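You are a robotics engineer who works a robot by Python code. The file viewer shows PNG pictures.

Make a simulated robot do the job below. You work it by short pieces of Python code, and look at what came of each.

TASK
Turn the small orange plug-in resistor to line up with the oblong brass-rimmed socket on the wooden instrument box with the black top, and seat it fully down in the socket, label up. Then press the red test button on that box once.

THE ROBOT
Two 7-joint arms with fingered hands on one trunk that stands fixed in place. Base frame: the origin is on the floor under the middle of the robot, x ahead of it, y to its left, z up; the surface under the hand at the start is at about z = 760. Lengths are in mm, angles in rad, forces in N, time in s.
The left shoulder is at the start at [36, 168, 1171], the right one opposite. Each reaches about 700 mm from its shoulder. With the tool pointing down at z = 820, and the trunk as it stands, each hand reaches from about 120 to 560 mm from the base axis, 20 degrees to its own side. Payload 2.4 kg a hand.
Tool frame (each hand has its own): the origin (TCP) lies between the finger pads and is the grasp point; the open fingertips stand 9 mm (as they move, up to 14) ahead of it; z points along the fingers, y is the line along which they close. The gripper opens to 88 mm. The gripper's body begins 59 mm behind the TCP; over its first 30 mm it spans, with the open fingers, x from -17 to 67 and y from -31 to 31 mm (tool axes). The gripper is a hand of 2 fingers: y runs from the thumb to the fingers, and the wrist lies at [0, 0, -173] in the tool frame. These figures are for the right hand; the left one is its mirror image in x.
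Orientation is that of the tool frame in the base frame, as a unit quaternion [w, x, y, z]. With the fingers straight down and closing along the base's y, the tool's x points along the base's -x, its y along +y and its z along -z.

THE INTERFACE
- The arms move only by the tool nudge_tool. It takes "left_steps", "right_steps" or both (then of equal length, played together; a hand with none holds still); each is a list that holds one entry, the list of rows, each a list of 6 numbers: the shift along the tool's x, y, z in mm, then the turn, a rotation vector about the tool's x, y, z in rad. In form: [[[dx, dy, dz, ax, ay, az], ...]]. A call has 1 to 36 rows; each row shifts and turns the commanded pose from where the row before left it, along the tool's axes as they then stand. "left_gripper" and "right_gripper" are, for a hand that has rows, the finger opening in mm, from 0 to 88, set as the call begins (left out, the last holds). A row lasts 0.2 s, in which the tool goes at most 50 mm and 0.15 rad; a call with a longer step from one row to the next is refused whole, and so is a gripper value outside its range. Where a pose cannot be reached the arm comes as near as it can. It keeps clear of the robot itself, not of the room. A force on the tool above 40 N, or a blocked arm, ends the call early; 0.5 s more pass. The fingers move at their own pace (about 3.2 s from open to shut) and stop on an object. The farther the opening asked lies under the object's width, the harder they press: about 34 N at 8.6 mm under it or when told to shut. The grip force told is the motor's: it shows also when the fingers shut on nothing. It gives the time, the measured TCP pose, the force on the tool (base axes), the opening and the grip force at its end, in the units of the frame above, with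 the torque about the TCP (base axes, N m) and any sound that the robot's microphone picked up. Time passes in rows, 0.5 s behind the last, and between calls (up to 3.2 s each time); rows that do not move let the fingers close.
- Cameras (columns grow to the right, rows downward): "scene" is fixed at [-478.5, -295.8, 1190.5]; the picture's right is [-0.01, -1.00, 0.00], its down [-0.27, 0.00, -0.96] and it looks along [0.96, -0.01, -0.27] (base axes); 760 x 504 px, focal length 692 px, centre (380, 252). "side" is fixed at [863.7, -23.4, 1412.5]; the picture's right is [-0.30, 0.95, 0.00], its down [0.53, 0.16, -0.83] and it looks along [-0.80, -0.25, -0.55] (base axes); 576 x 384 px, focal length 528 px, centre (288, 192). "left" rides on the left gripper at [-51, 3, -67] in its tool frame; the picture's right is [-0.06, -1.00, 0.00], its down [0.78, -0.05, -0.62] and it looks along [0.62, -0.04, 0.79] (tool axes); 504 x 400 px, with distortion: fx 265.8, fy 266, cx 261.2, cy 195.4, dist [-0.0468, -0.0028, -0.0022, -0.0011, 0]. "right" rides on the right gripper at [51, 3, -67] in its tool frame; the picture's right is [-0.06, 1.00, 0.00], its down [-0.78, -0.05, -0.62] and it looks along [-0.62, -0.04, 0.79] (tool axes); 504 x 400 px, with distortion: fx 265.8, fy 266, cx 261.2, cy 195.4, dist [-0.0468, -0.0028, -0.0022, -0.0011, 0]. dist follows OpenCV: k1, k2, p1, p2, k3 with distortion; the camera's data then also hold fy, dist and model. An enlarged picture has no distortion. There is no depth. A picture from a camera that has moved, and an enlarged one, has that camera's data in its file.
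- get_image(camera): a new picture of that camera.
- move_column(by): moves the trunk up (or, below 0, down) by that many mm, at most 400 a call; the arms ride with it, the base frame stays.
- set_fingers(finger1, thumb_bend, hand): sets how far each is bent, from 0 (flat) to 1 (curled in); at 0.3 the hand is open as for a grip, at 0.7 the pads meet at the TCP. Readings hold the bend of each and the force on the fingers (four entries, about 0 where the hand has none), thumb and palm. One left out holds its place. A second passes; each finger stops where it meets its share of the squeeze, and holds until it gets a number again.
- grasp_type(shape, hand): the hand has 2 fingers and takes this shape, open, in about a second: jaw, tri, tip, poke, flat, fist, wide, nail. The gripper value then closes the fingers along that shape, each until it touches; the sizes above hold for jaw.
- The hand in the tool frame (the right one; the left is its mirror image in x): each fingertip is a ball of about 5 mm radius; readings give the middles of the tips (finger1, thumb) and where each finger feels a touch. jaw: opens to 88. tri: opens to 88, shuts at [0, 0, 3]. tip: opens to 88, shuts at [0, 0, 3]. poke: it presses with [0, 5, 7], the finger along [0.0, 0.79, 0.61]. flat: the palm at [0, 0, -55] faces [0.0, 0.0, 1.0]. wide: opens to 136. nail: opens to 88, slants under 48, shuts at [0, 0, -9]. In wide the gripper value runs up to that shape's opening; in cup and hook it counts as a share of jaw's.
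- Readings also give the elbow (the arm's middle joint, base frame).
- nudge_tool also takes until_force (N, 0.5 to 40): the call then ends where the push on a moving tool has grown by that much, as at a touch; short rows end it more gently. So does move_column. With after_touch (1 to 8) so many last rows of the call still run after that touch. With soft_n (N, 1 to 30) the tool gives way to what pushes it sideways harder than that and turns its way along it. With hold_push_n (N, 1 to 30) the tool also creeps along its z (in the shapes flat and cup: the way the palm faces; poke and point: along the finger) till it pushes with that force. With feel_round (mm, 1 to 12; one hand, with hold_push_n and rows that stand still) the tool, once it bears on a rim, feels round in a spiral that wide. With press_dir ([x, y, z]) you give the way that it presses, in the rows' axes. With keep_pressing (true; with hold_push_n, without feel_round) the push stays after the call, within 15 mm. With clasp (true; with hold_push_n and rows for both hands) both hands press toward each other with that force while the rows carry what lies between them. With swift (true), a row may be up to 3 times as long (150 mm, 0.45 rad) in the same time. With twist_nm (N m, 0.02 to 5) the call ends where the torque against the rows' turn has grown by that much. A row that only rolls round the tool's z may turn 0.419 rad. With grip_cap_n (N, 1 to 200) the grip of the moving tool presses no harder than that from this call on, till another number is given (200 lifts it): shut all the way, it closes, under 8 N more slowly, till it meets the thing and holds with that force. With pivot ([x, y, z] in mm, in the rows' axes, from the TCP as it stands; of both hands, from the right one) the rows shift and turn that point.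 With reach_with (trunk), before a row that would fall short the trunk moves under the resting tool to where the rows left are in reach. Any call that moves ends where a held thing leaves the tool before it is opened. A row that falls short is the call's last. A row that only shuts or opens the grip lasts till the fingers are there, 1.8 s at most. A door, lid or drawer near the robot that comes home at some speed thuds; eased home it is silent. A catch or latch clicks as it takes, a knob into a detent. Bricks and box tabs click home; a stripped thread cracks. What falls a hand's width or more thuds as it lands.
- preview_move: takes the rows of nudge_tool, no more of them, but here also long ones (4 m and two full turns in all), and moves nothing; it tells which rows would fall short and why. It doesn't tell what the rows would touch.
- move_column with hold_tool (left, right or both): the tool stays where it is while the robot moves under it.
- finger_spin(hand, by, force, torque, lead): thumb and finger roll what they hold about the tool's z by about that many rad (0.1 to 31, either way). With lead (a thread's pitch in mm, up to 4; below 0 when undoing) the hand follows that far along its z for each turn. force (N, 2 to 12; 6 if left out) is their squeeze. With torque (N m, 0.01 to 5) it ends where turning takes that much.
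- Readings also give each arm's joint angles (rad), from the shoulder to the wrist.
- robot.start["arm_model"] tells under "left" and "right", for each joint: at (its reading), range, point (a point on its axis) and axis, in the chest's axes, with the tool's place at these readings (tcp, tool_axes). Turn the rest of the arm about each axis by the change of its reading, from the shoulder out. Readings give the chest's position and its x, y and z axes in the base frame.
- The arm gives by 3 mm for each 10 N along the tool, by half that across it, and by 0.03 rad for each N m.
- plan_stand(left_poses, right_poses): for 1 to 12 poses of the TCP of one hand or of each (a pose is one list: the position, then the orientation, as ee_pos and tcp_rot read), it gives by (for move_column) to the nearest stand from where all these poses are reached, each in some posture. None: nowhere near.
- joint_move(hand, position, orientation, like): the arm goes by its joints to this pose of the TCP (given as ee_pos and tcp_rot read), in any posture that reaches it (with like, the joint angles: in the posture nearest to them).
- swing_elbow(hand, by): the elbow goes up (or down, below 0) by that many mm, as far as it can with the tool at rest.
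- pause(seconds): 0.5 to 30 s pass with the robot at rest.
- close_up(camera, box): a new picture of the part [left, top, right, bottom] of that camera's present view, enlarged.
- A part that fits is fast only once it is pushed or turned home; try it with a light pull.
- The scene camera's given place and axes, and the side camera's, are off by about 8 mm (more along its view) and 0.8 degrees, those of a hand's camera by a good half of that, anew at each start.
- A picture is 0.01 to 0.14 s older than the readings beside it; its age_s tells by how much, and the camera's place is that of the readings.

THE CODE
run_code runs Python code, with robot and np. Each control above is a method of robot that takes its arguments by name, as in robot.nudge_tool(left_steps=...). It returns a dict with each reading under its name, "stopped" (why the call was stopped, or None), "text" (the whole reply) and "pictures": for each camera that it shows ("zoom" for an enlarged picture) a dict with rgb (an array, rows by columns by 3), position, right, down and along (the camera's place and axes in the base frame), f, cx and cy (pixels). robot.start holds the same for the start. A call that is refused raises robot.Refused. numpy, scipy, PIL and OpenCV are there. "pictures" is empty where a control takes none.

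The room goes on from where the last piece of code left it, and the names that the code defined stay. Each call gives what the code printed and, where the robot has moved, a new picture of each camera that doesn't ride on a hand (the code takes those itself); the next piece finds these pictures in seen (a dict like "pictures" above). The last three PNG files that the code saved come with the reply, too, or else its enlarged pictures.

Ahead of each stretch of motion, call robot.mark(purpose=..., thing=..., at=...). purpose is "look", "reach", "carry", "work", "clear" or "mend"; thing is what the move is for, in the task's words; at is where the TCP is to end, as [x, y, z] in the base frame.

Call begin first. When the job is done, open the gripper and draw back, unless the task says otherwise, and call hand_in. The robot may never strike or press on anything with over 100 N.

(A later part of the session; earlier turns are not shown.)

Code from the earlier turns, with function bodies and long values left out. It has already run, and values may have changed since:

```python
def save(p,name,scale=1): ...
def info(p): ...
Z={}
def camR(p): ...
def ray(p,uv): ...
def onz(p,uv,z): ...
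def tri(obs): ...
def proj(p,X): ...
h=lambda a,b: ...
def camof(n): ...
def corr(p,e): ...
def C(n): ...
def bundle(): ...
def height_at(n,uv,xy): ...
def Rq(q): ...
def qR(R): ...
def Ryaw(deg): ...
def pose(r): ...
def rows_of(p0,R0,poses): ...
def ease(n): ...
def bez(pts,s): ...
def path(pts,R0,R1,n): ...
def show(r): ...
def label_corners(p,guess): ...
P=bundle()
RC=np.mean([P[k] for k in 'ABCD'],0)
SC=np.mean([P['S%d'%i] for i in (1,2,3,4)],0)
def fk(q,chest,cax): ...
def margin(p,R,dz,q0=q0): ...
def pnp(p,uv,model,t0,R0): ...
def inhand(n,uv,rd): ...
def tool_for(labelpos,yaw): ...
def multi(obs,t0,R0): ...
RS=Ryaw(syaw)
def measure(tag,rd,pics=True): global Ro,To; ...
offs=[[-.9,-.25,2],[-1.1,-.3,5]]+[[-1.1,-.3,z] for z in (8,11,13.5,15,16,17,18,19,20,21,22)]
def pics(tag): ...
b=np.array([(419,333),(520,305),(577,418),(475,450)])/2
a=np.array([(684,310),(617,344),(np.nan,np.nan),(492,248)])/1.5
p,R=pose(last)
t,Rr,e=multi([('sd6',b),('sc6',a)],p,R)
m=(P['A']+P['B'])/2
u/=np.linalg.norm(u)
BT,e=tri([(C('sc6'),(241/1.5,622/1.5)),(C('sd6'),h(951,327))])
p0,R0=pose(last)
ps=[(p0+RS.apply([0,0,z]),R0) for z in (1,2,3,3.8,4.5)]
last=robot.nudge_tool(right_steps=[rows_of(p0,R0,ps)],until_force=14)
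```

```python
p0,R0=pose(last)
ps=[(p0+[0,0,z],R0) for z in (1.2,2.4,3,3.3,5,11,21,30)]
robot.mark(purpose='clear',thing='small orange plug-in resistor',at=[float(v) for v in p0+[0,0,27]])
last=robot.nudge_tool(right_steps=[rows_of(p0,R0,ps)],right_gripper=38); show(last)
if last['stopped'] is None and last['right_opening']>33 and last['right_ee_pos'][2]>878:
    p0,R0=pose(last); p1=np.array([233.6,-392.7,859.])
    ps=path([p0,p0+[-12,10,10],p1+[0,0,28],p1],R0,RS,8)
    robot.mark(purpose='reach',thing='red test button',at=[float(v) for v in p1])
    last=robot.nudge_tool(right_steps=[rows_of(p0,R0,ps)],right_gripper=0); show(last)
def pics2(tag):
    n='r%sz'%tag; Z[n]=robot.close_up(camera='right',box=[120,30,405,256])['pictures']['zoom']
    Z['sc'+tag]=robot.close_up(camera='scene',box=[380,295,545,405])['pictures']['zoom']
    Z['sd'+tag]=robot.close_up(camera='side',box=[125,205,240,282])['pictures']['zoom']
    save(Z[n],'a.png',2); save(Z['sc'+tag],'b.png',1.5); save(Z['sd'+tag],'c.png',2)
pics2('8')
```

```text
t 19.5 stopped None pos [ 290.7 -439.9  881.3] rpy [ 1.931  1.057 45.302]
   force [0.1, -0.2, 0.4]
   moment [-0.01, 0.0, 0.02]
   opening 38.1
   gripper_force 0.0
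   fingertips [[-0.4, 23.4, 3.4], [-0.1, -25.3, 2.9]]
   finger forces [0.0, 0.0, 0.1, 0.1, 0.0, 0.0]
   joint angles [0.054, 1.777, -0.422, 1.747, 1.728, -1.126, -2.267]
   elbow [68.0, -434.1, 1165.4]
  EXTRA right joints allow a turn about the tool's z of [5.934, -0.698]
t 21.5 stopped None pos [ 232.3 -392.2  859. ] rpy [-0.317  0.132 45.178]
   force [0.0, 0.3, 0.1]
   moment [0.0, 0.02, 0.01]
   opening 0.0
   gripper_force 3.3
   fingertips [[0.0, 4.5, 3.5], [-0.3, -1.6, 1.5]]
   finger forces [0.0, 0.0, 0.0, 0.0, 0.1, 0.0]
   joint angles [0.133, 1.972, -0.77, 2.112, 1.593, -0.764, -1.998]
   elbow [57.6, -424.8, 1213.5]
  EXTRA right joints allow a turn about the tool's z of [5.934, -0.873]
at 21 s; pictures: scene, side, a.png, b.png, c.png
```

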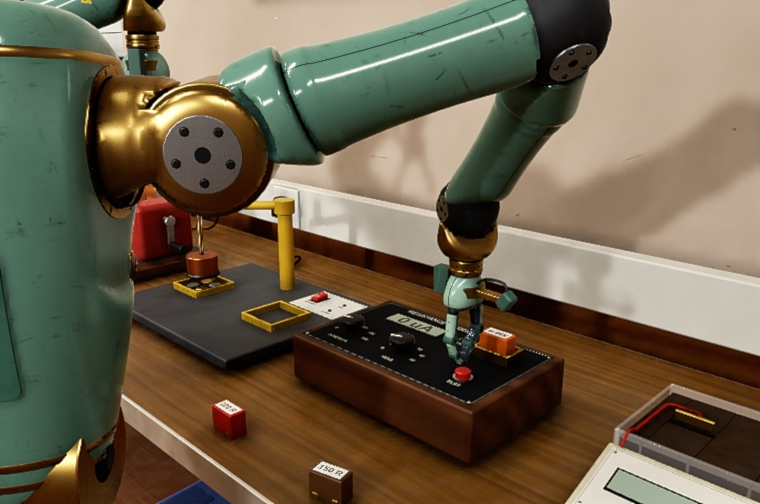

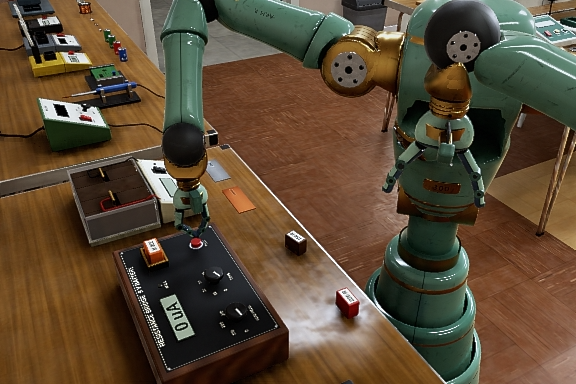

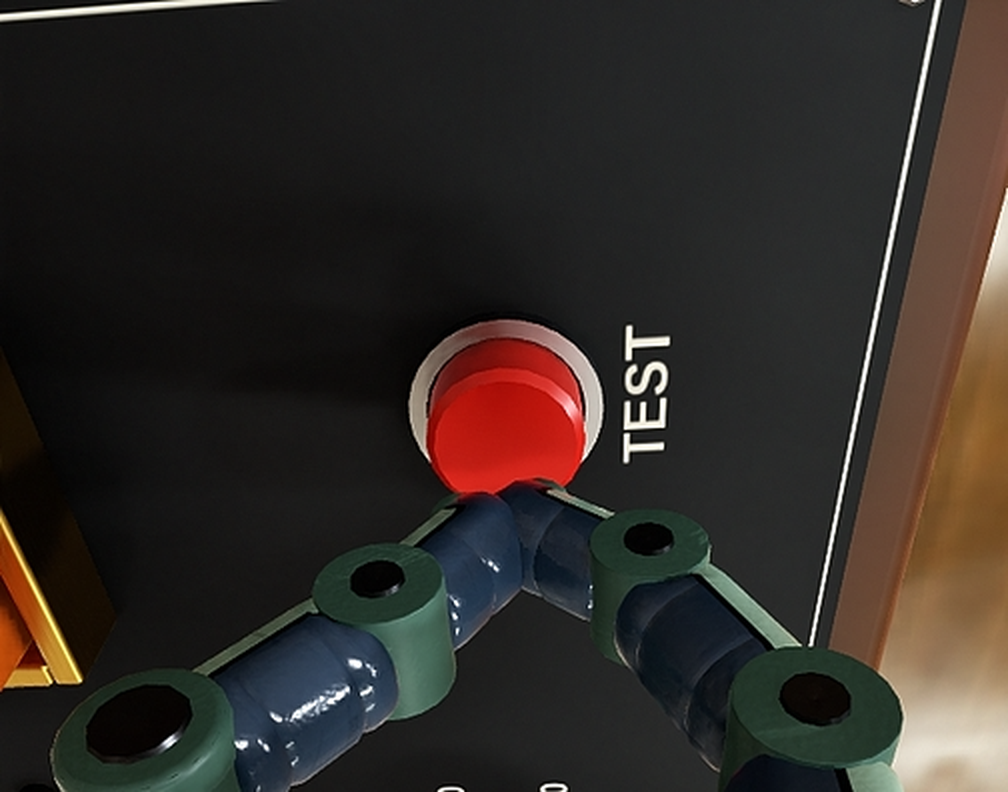

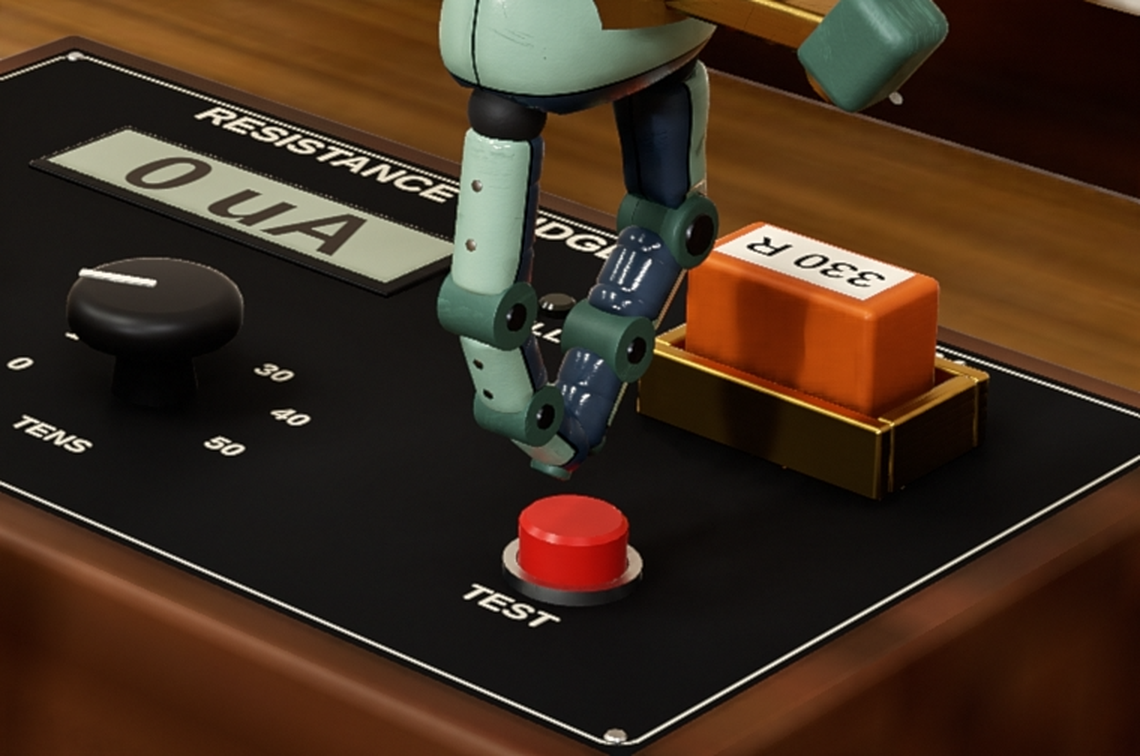

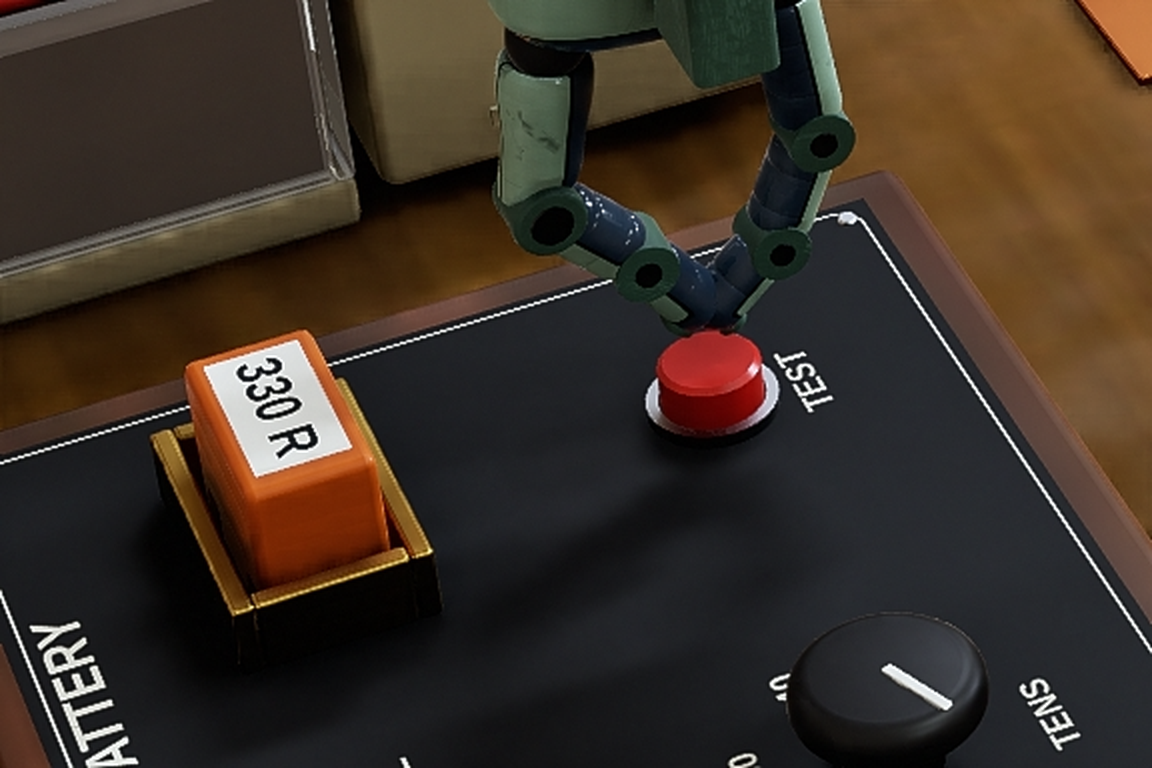

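```python
p0,R0=pose(last)
cam=C('r8z'); bt=onz(cam,h(506,443),840.2)
tc=np.array(Z['r8z']['position'])-R0.apply([51,3,-67])
print('button in tool',R0.inv().apply(bt-p0),R0.inv().apply(bt-tc))
off=R0.inv().apply(bt-(p0+tc)/2)[:2]-[0,1.2]; print(off)
assert np.linalg.norm(off)<4
zs=[3,6,8,9.5,11]+list(np.arange(12,21.1,1))
ps=[(p0+RS.apply([*(off*min(1,z/6)),z]),R0) for z in zs]
robot.mark(purpose='work',thing='red test button',at=[float(v) for v in p0+RS.apply([*off,14])])
last=robot.nudge_tool(right_steps=[rows_of(p0,R0,ps)],until_force=8); show(last)
pics2('9')
```

```text
button in tool [-1.17   0.196 18.797] [-0.309  0.798 18.995]
[-0.74  -0.703]
t 24.6 stopped stopped in row 13 (right hand): the force on the tool changed by as much as was asked; the commanded pose now lies on the row's line, as far along as the tool got pos [ 234.6 -391.8  844.1] rpy [-0.317  0.132 45.178]
   force [0.5, -1.3, 2.4]
   moment [0.04, 0.01, 0.0]
   opening 1.4
   gripper_force 25.2
   fingertips [[0.3, 3.2, 1.9], [0.3, 1.2, -1.9]]
   finger forces [0.0, 0.0, 0.0, 0.0, 0.0, 0.1]
   joint angles [0.105, 1.92, -0.759, 2.087, 1.541, -0.766, -1.972]
   elbow [60.9, -430.2, 1198.4]
  EXTRA right joints allow a turn about the tool's z of [4.887, -0.873]
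  EXTRA heard click
  EXTRA stopped in row 13 (right hand) the force on the tool changed by as much as was asked; the commanded pose now lies on the row's line, as far along as the tool got
at 25 s; pictures: scene, side, a.png, b.png, c.png
```

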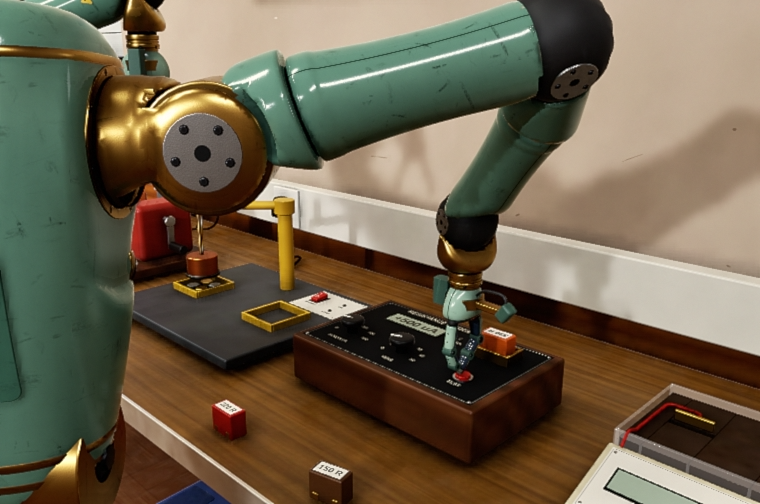

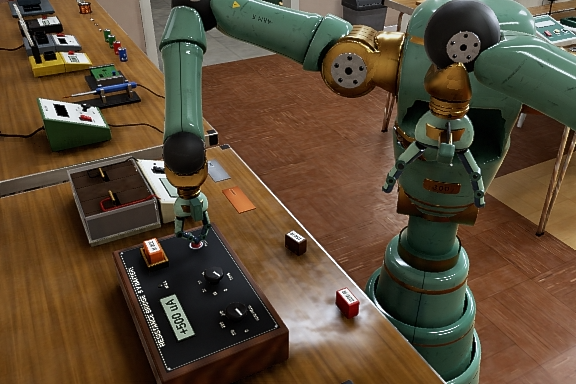

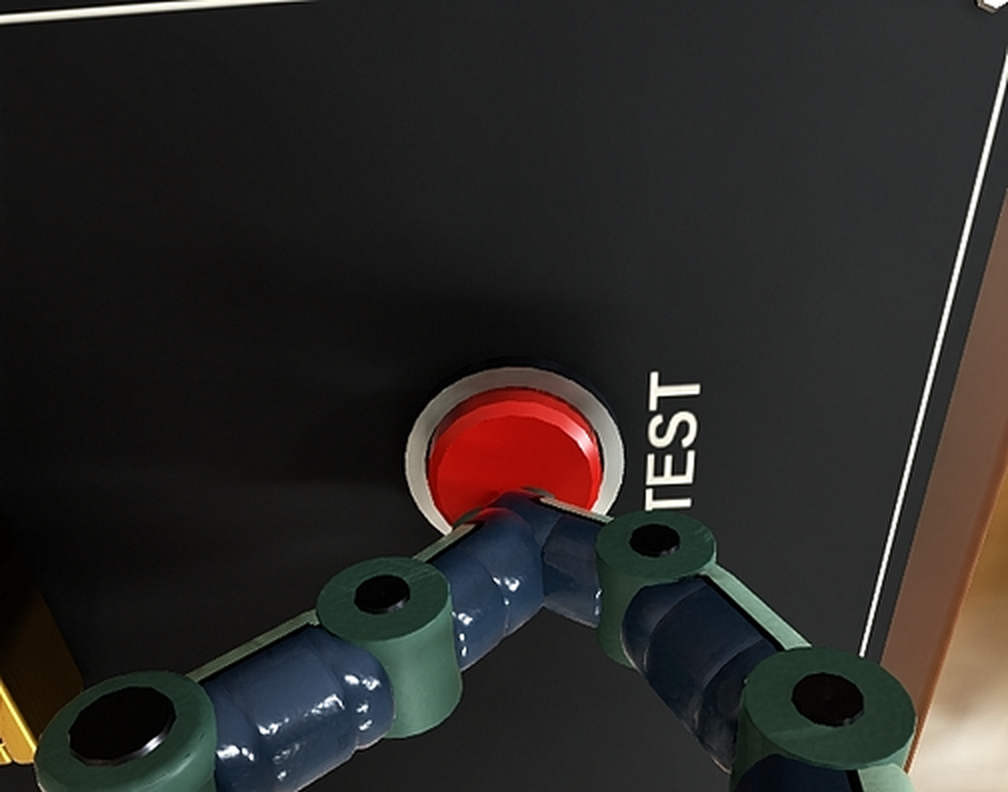

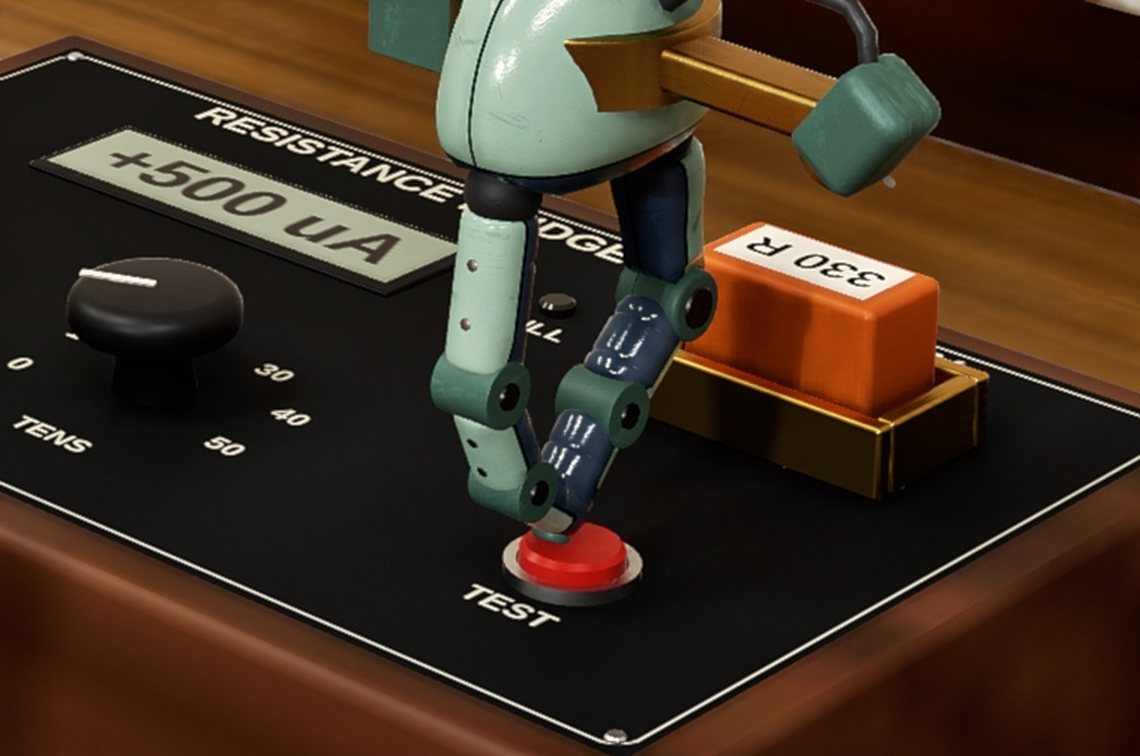

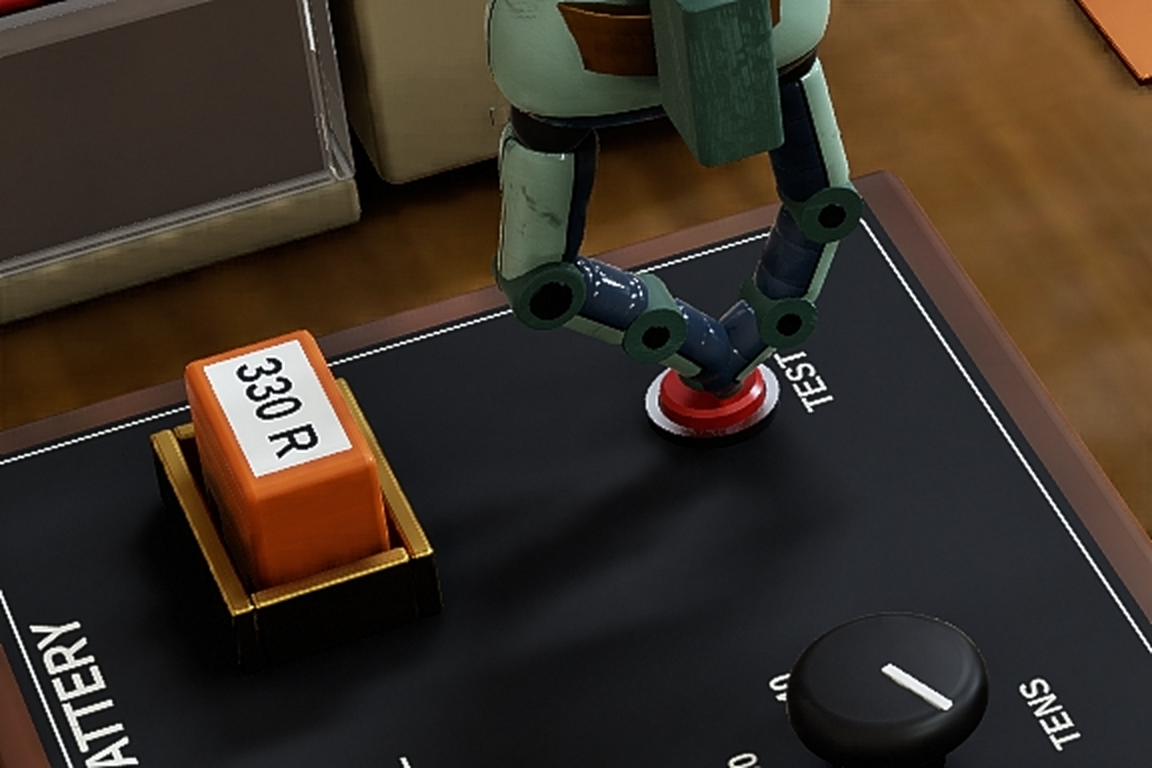

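```python
p0,R0=pose(last)
ps=[(p0+o,R0) for o in ([0,0,9],[0,0,24],[0,-1,44],[0,-3,67],[0,-7,90],[0,-11,110],[0,-15,126],[0,-18,137],[0,-20,143],[0,-20,145])]
rows=rows_of(p0,R0,ps)
pv=robot.preview_move(right_steps=[rows])['text']; print(pv)
assert 'every row is in reach' in pv
robot.mark(purpose='clear',thing='red test button',at=[float(v) for v in ps[-1][0]])
last=robot.nudge_tool(right_steps=[rows],right_gripper=88); show(last)
pics2('10')
```

```text
every row is in reach
right fingertips at the last pose, as now bent (base frame): [[232.0, -410.0, 987.0], [233.0, -412.0, 990.0]]
t 27.1 stopped None pos [ 231.5 -413.2  989.3] rpy [-0.317  0.132 45.178]
   force [0.1, 0.8, -0.1]
   moment [0.03, 0.0, -0.02]
   opening 86.9
   gripper_force 0.1
   fingertips [[-0.6, 48.9, 4.2], [0.3, -49.8, 3.0]]
   finger forces [0.0, 0.0, 0.1, 0.1, 0.0, 0.0]
   joint angles [0.428, 2.26, -0.744, 2.087, 2.047, -1.033, -2.347]
   elbow [7.5, -388.3, 1281.6]
  EXTRA right joints allow a turn about the tool's z of [5.76, -0.698]
at 27 s; pictures: scene, side, a.png, b.png, c.png
```

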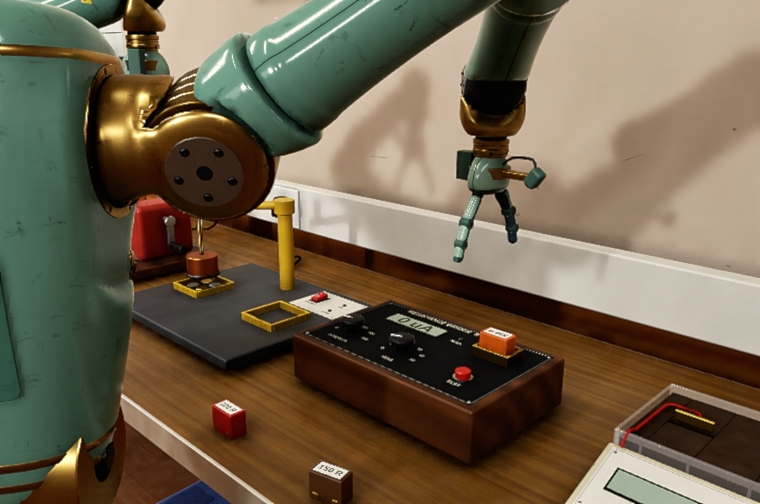

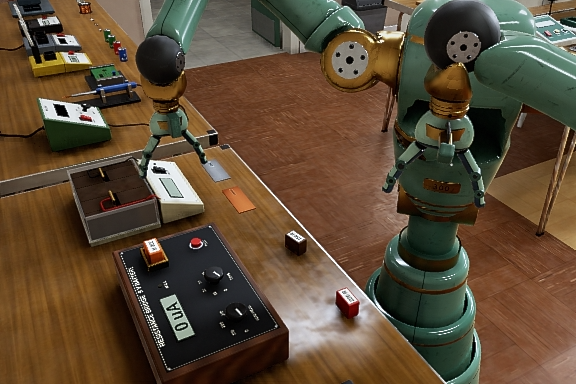

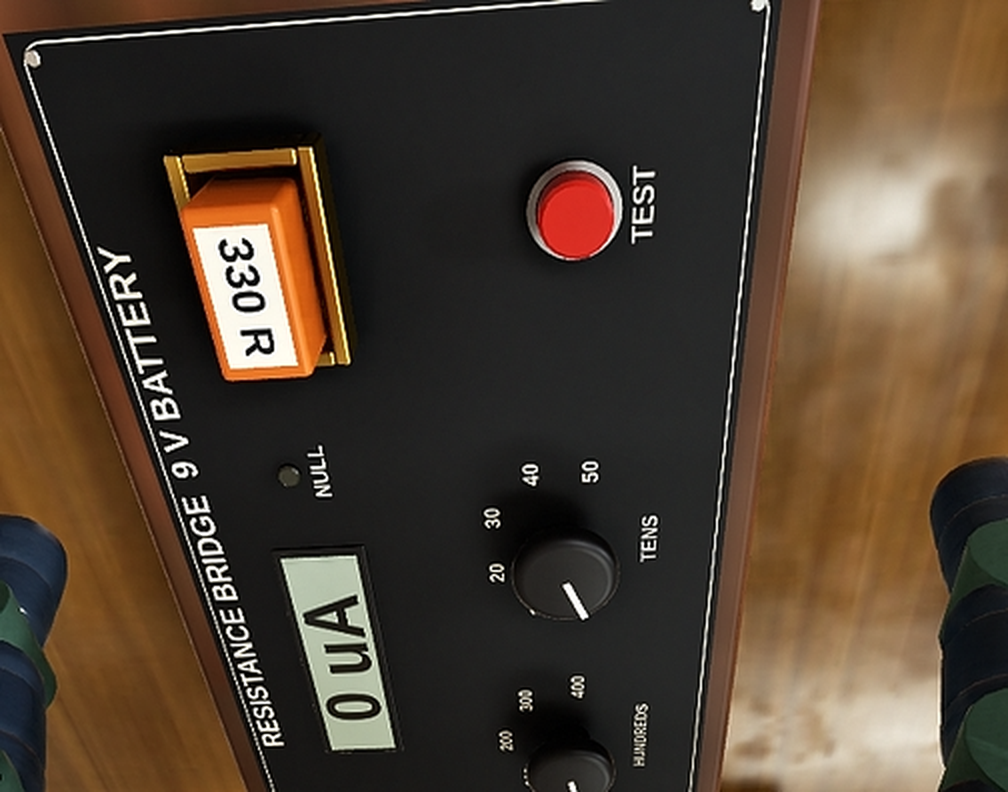

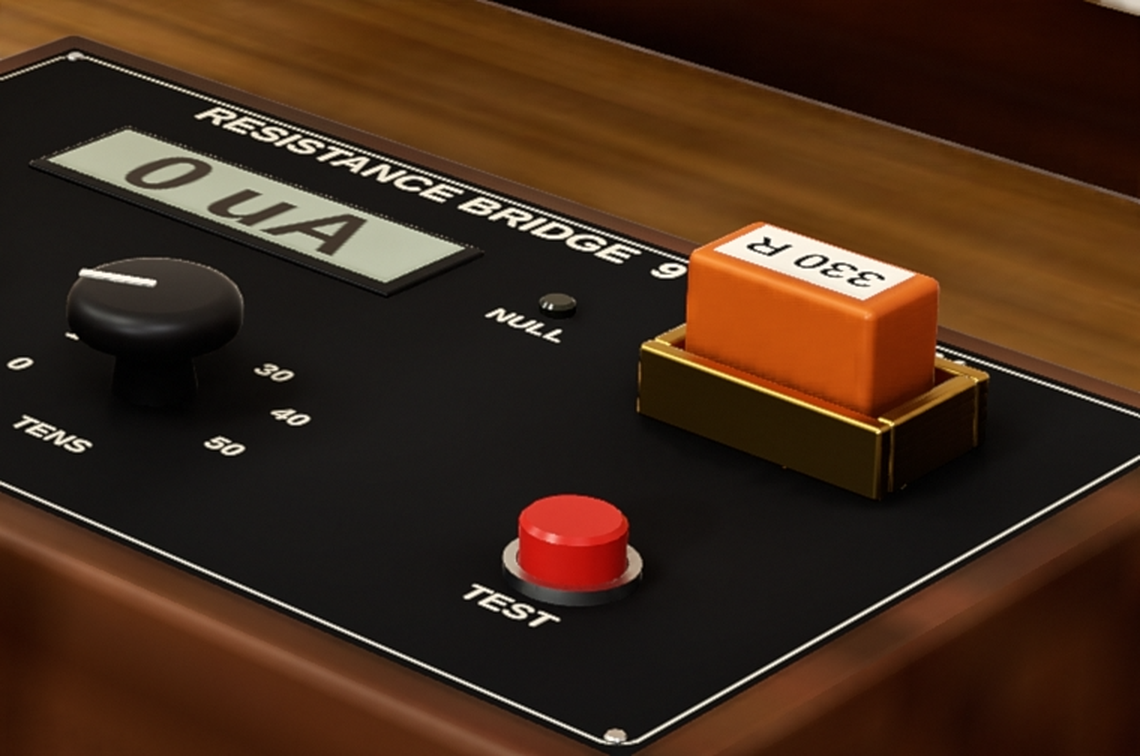

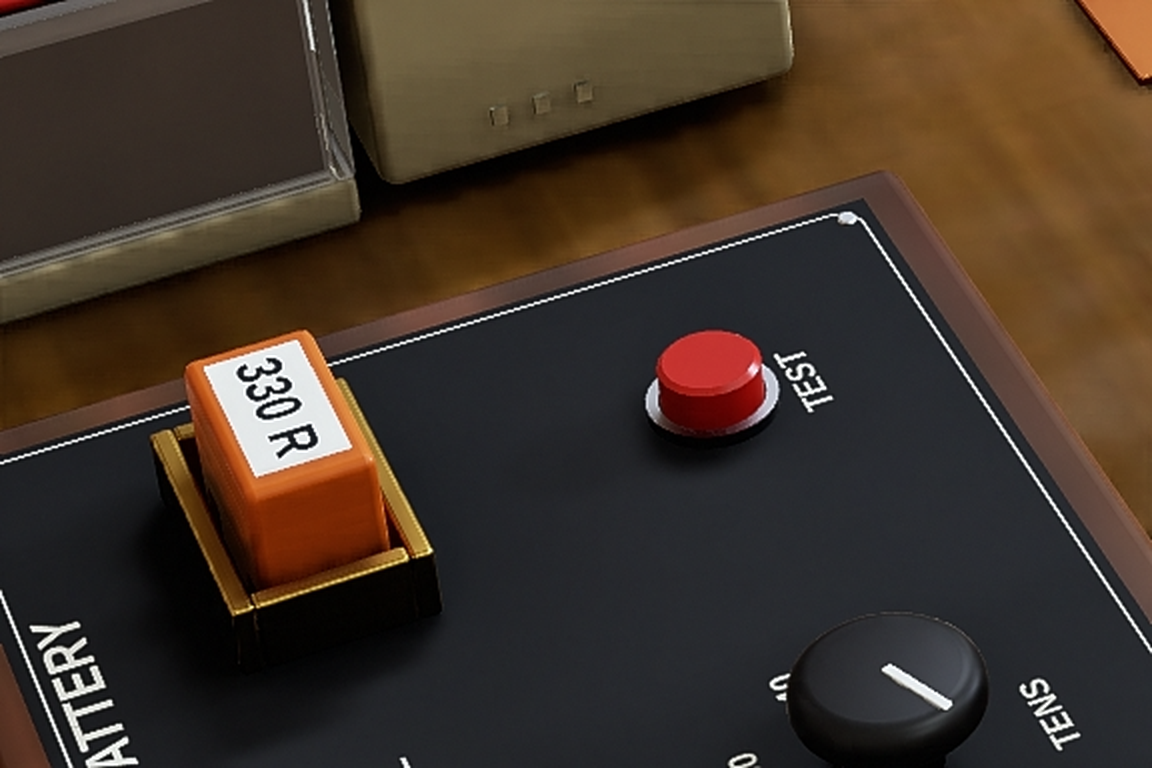

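Request:
hand_in()

```text
Handed in.
```

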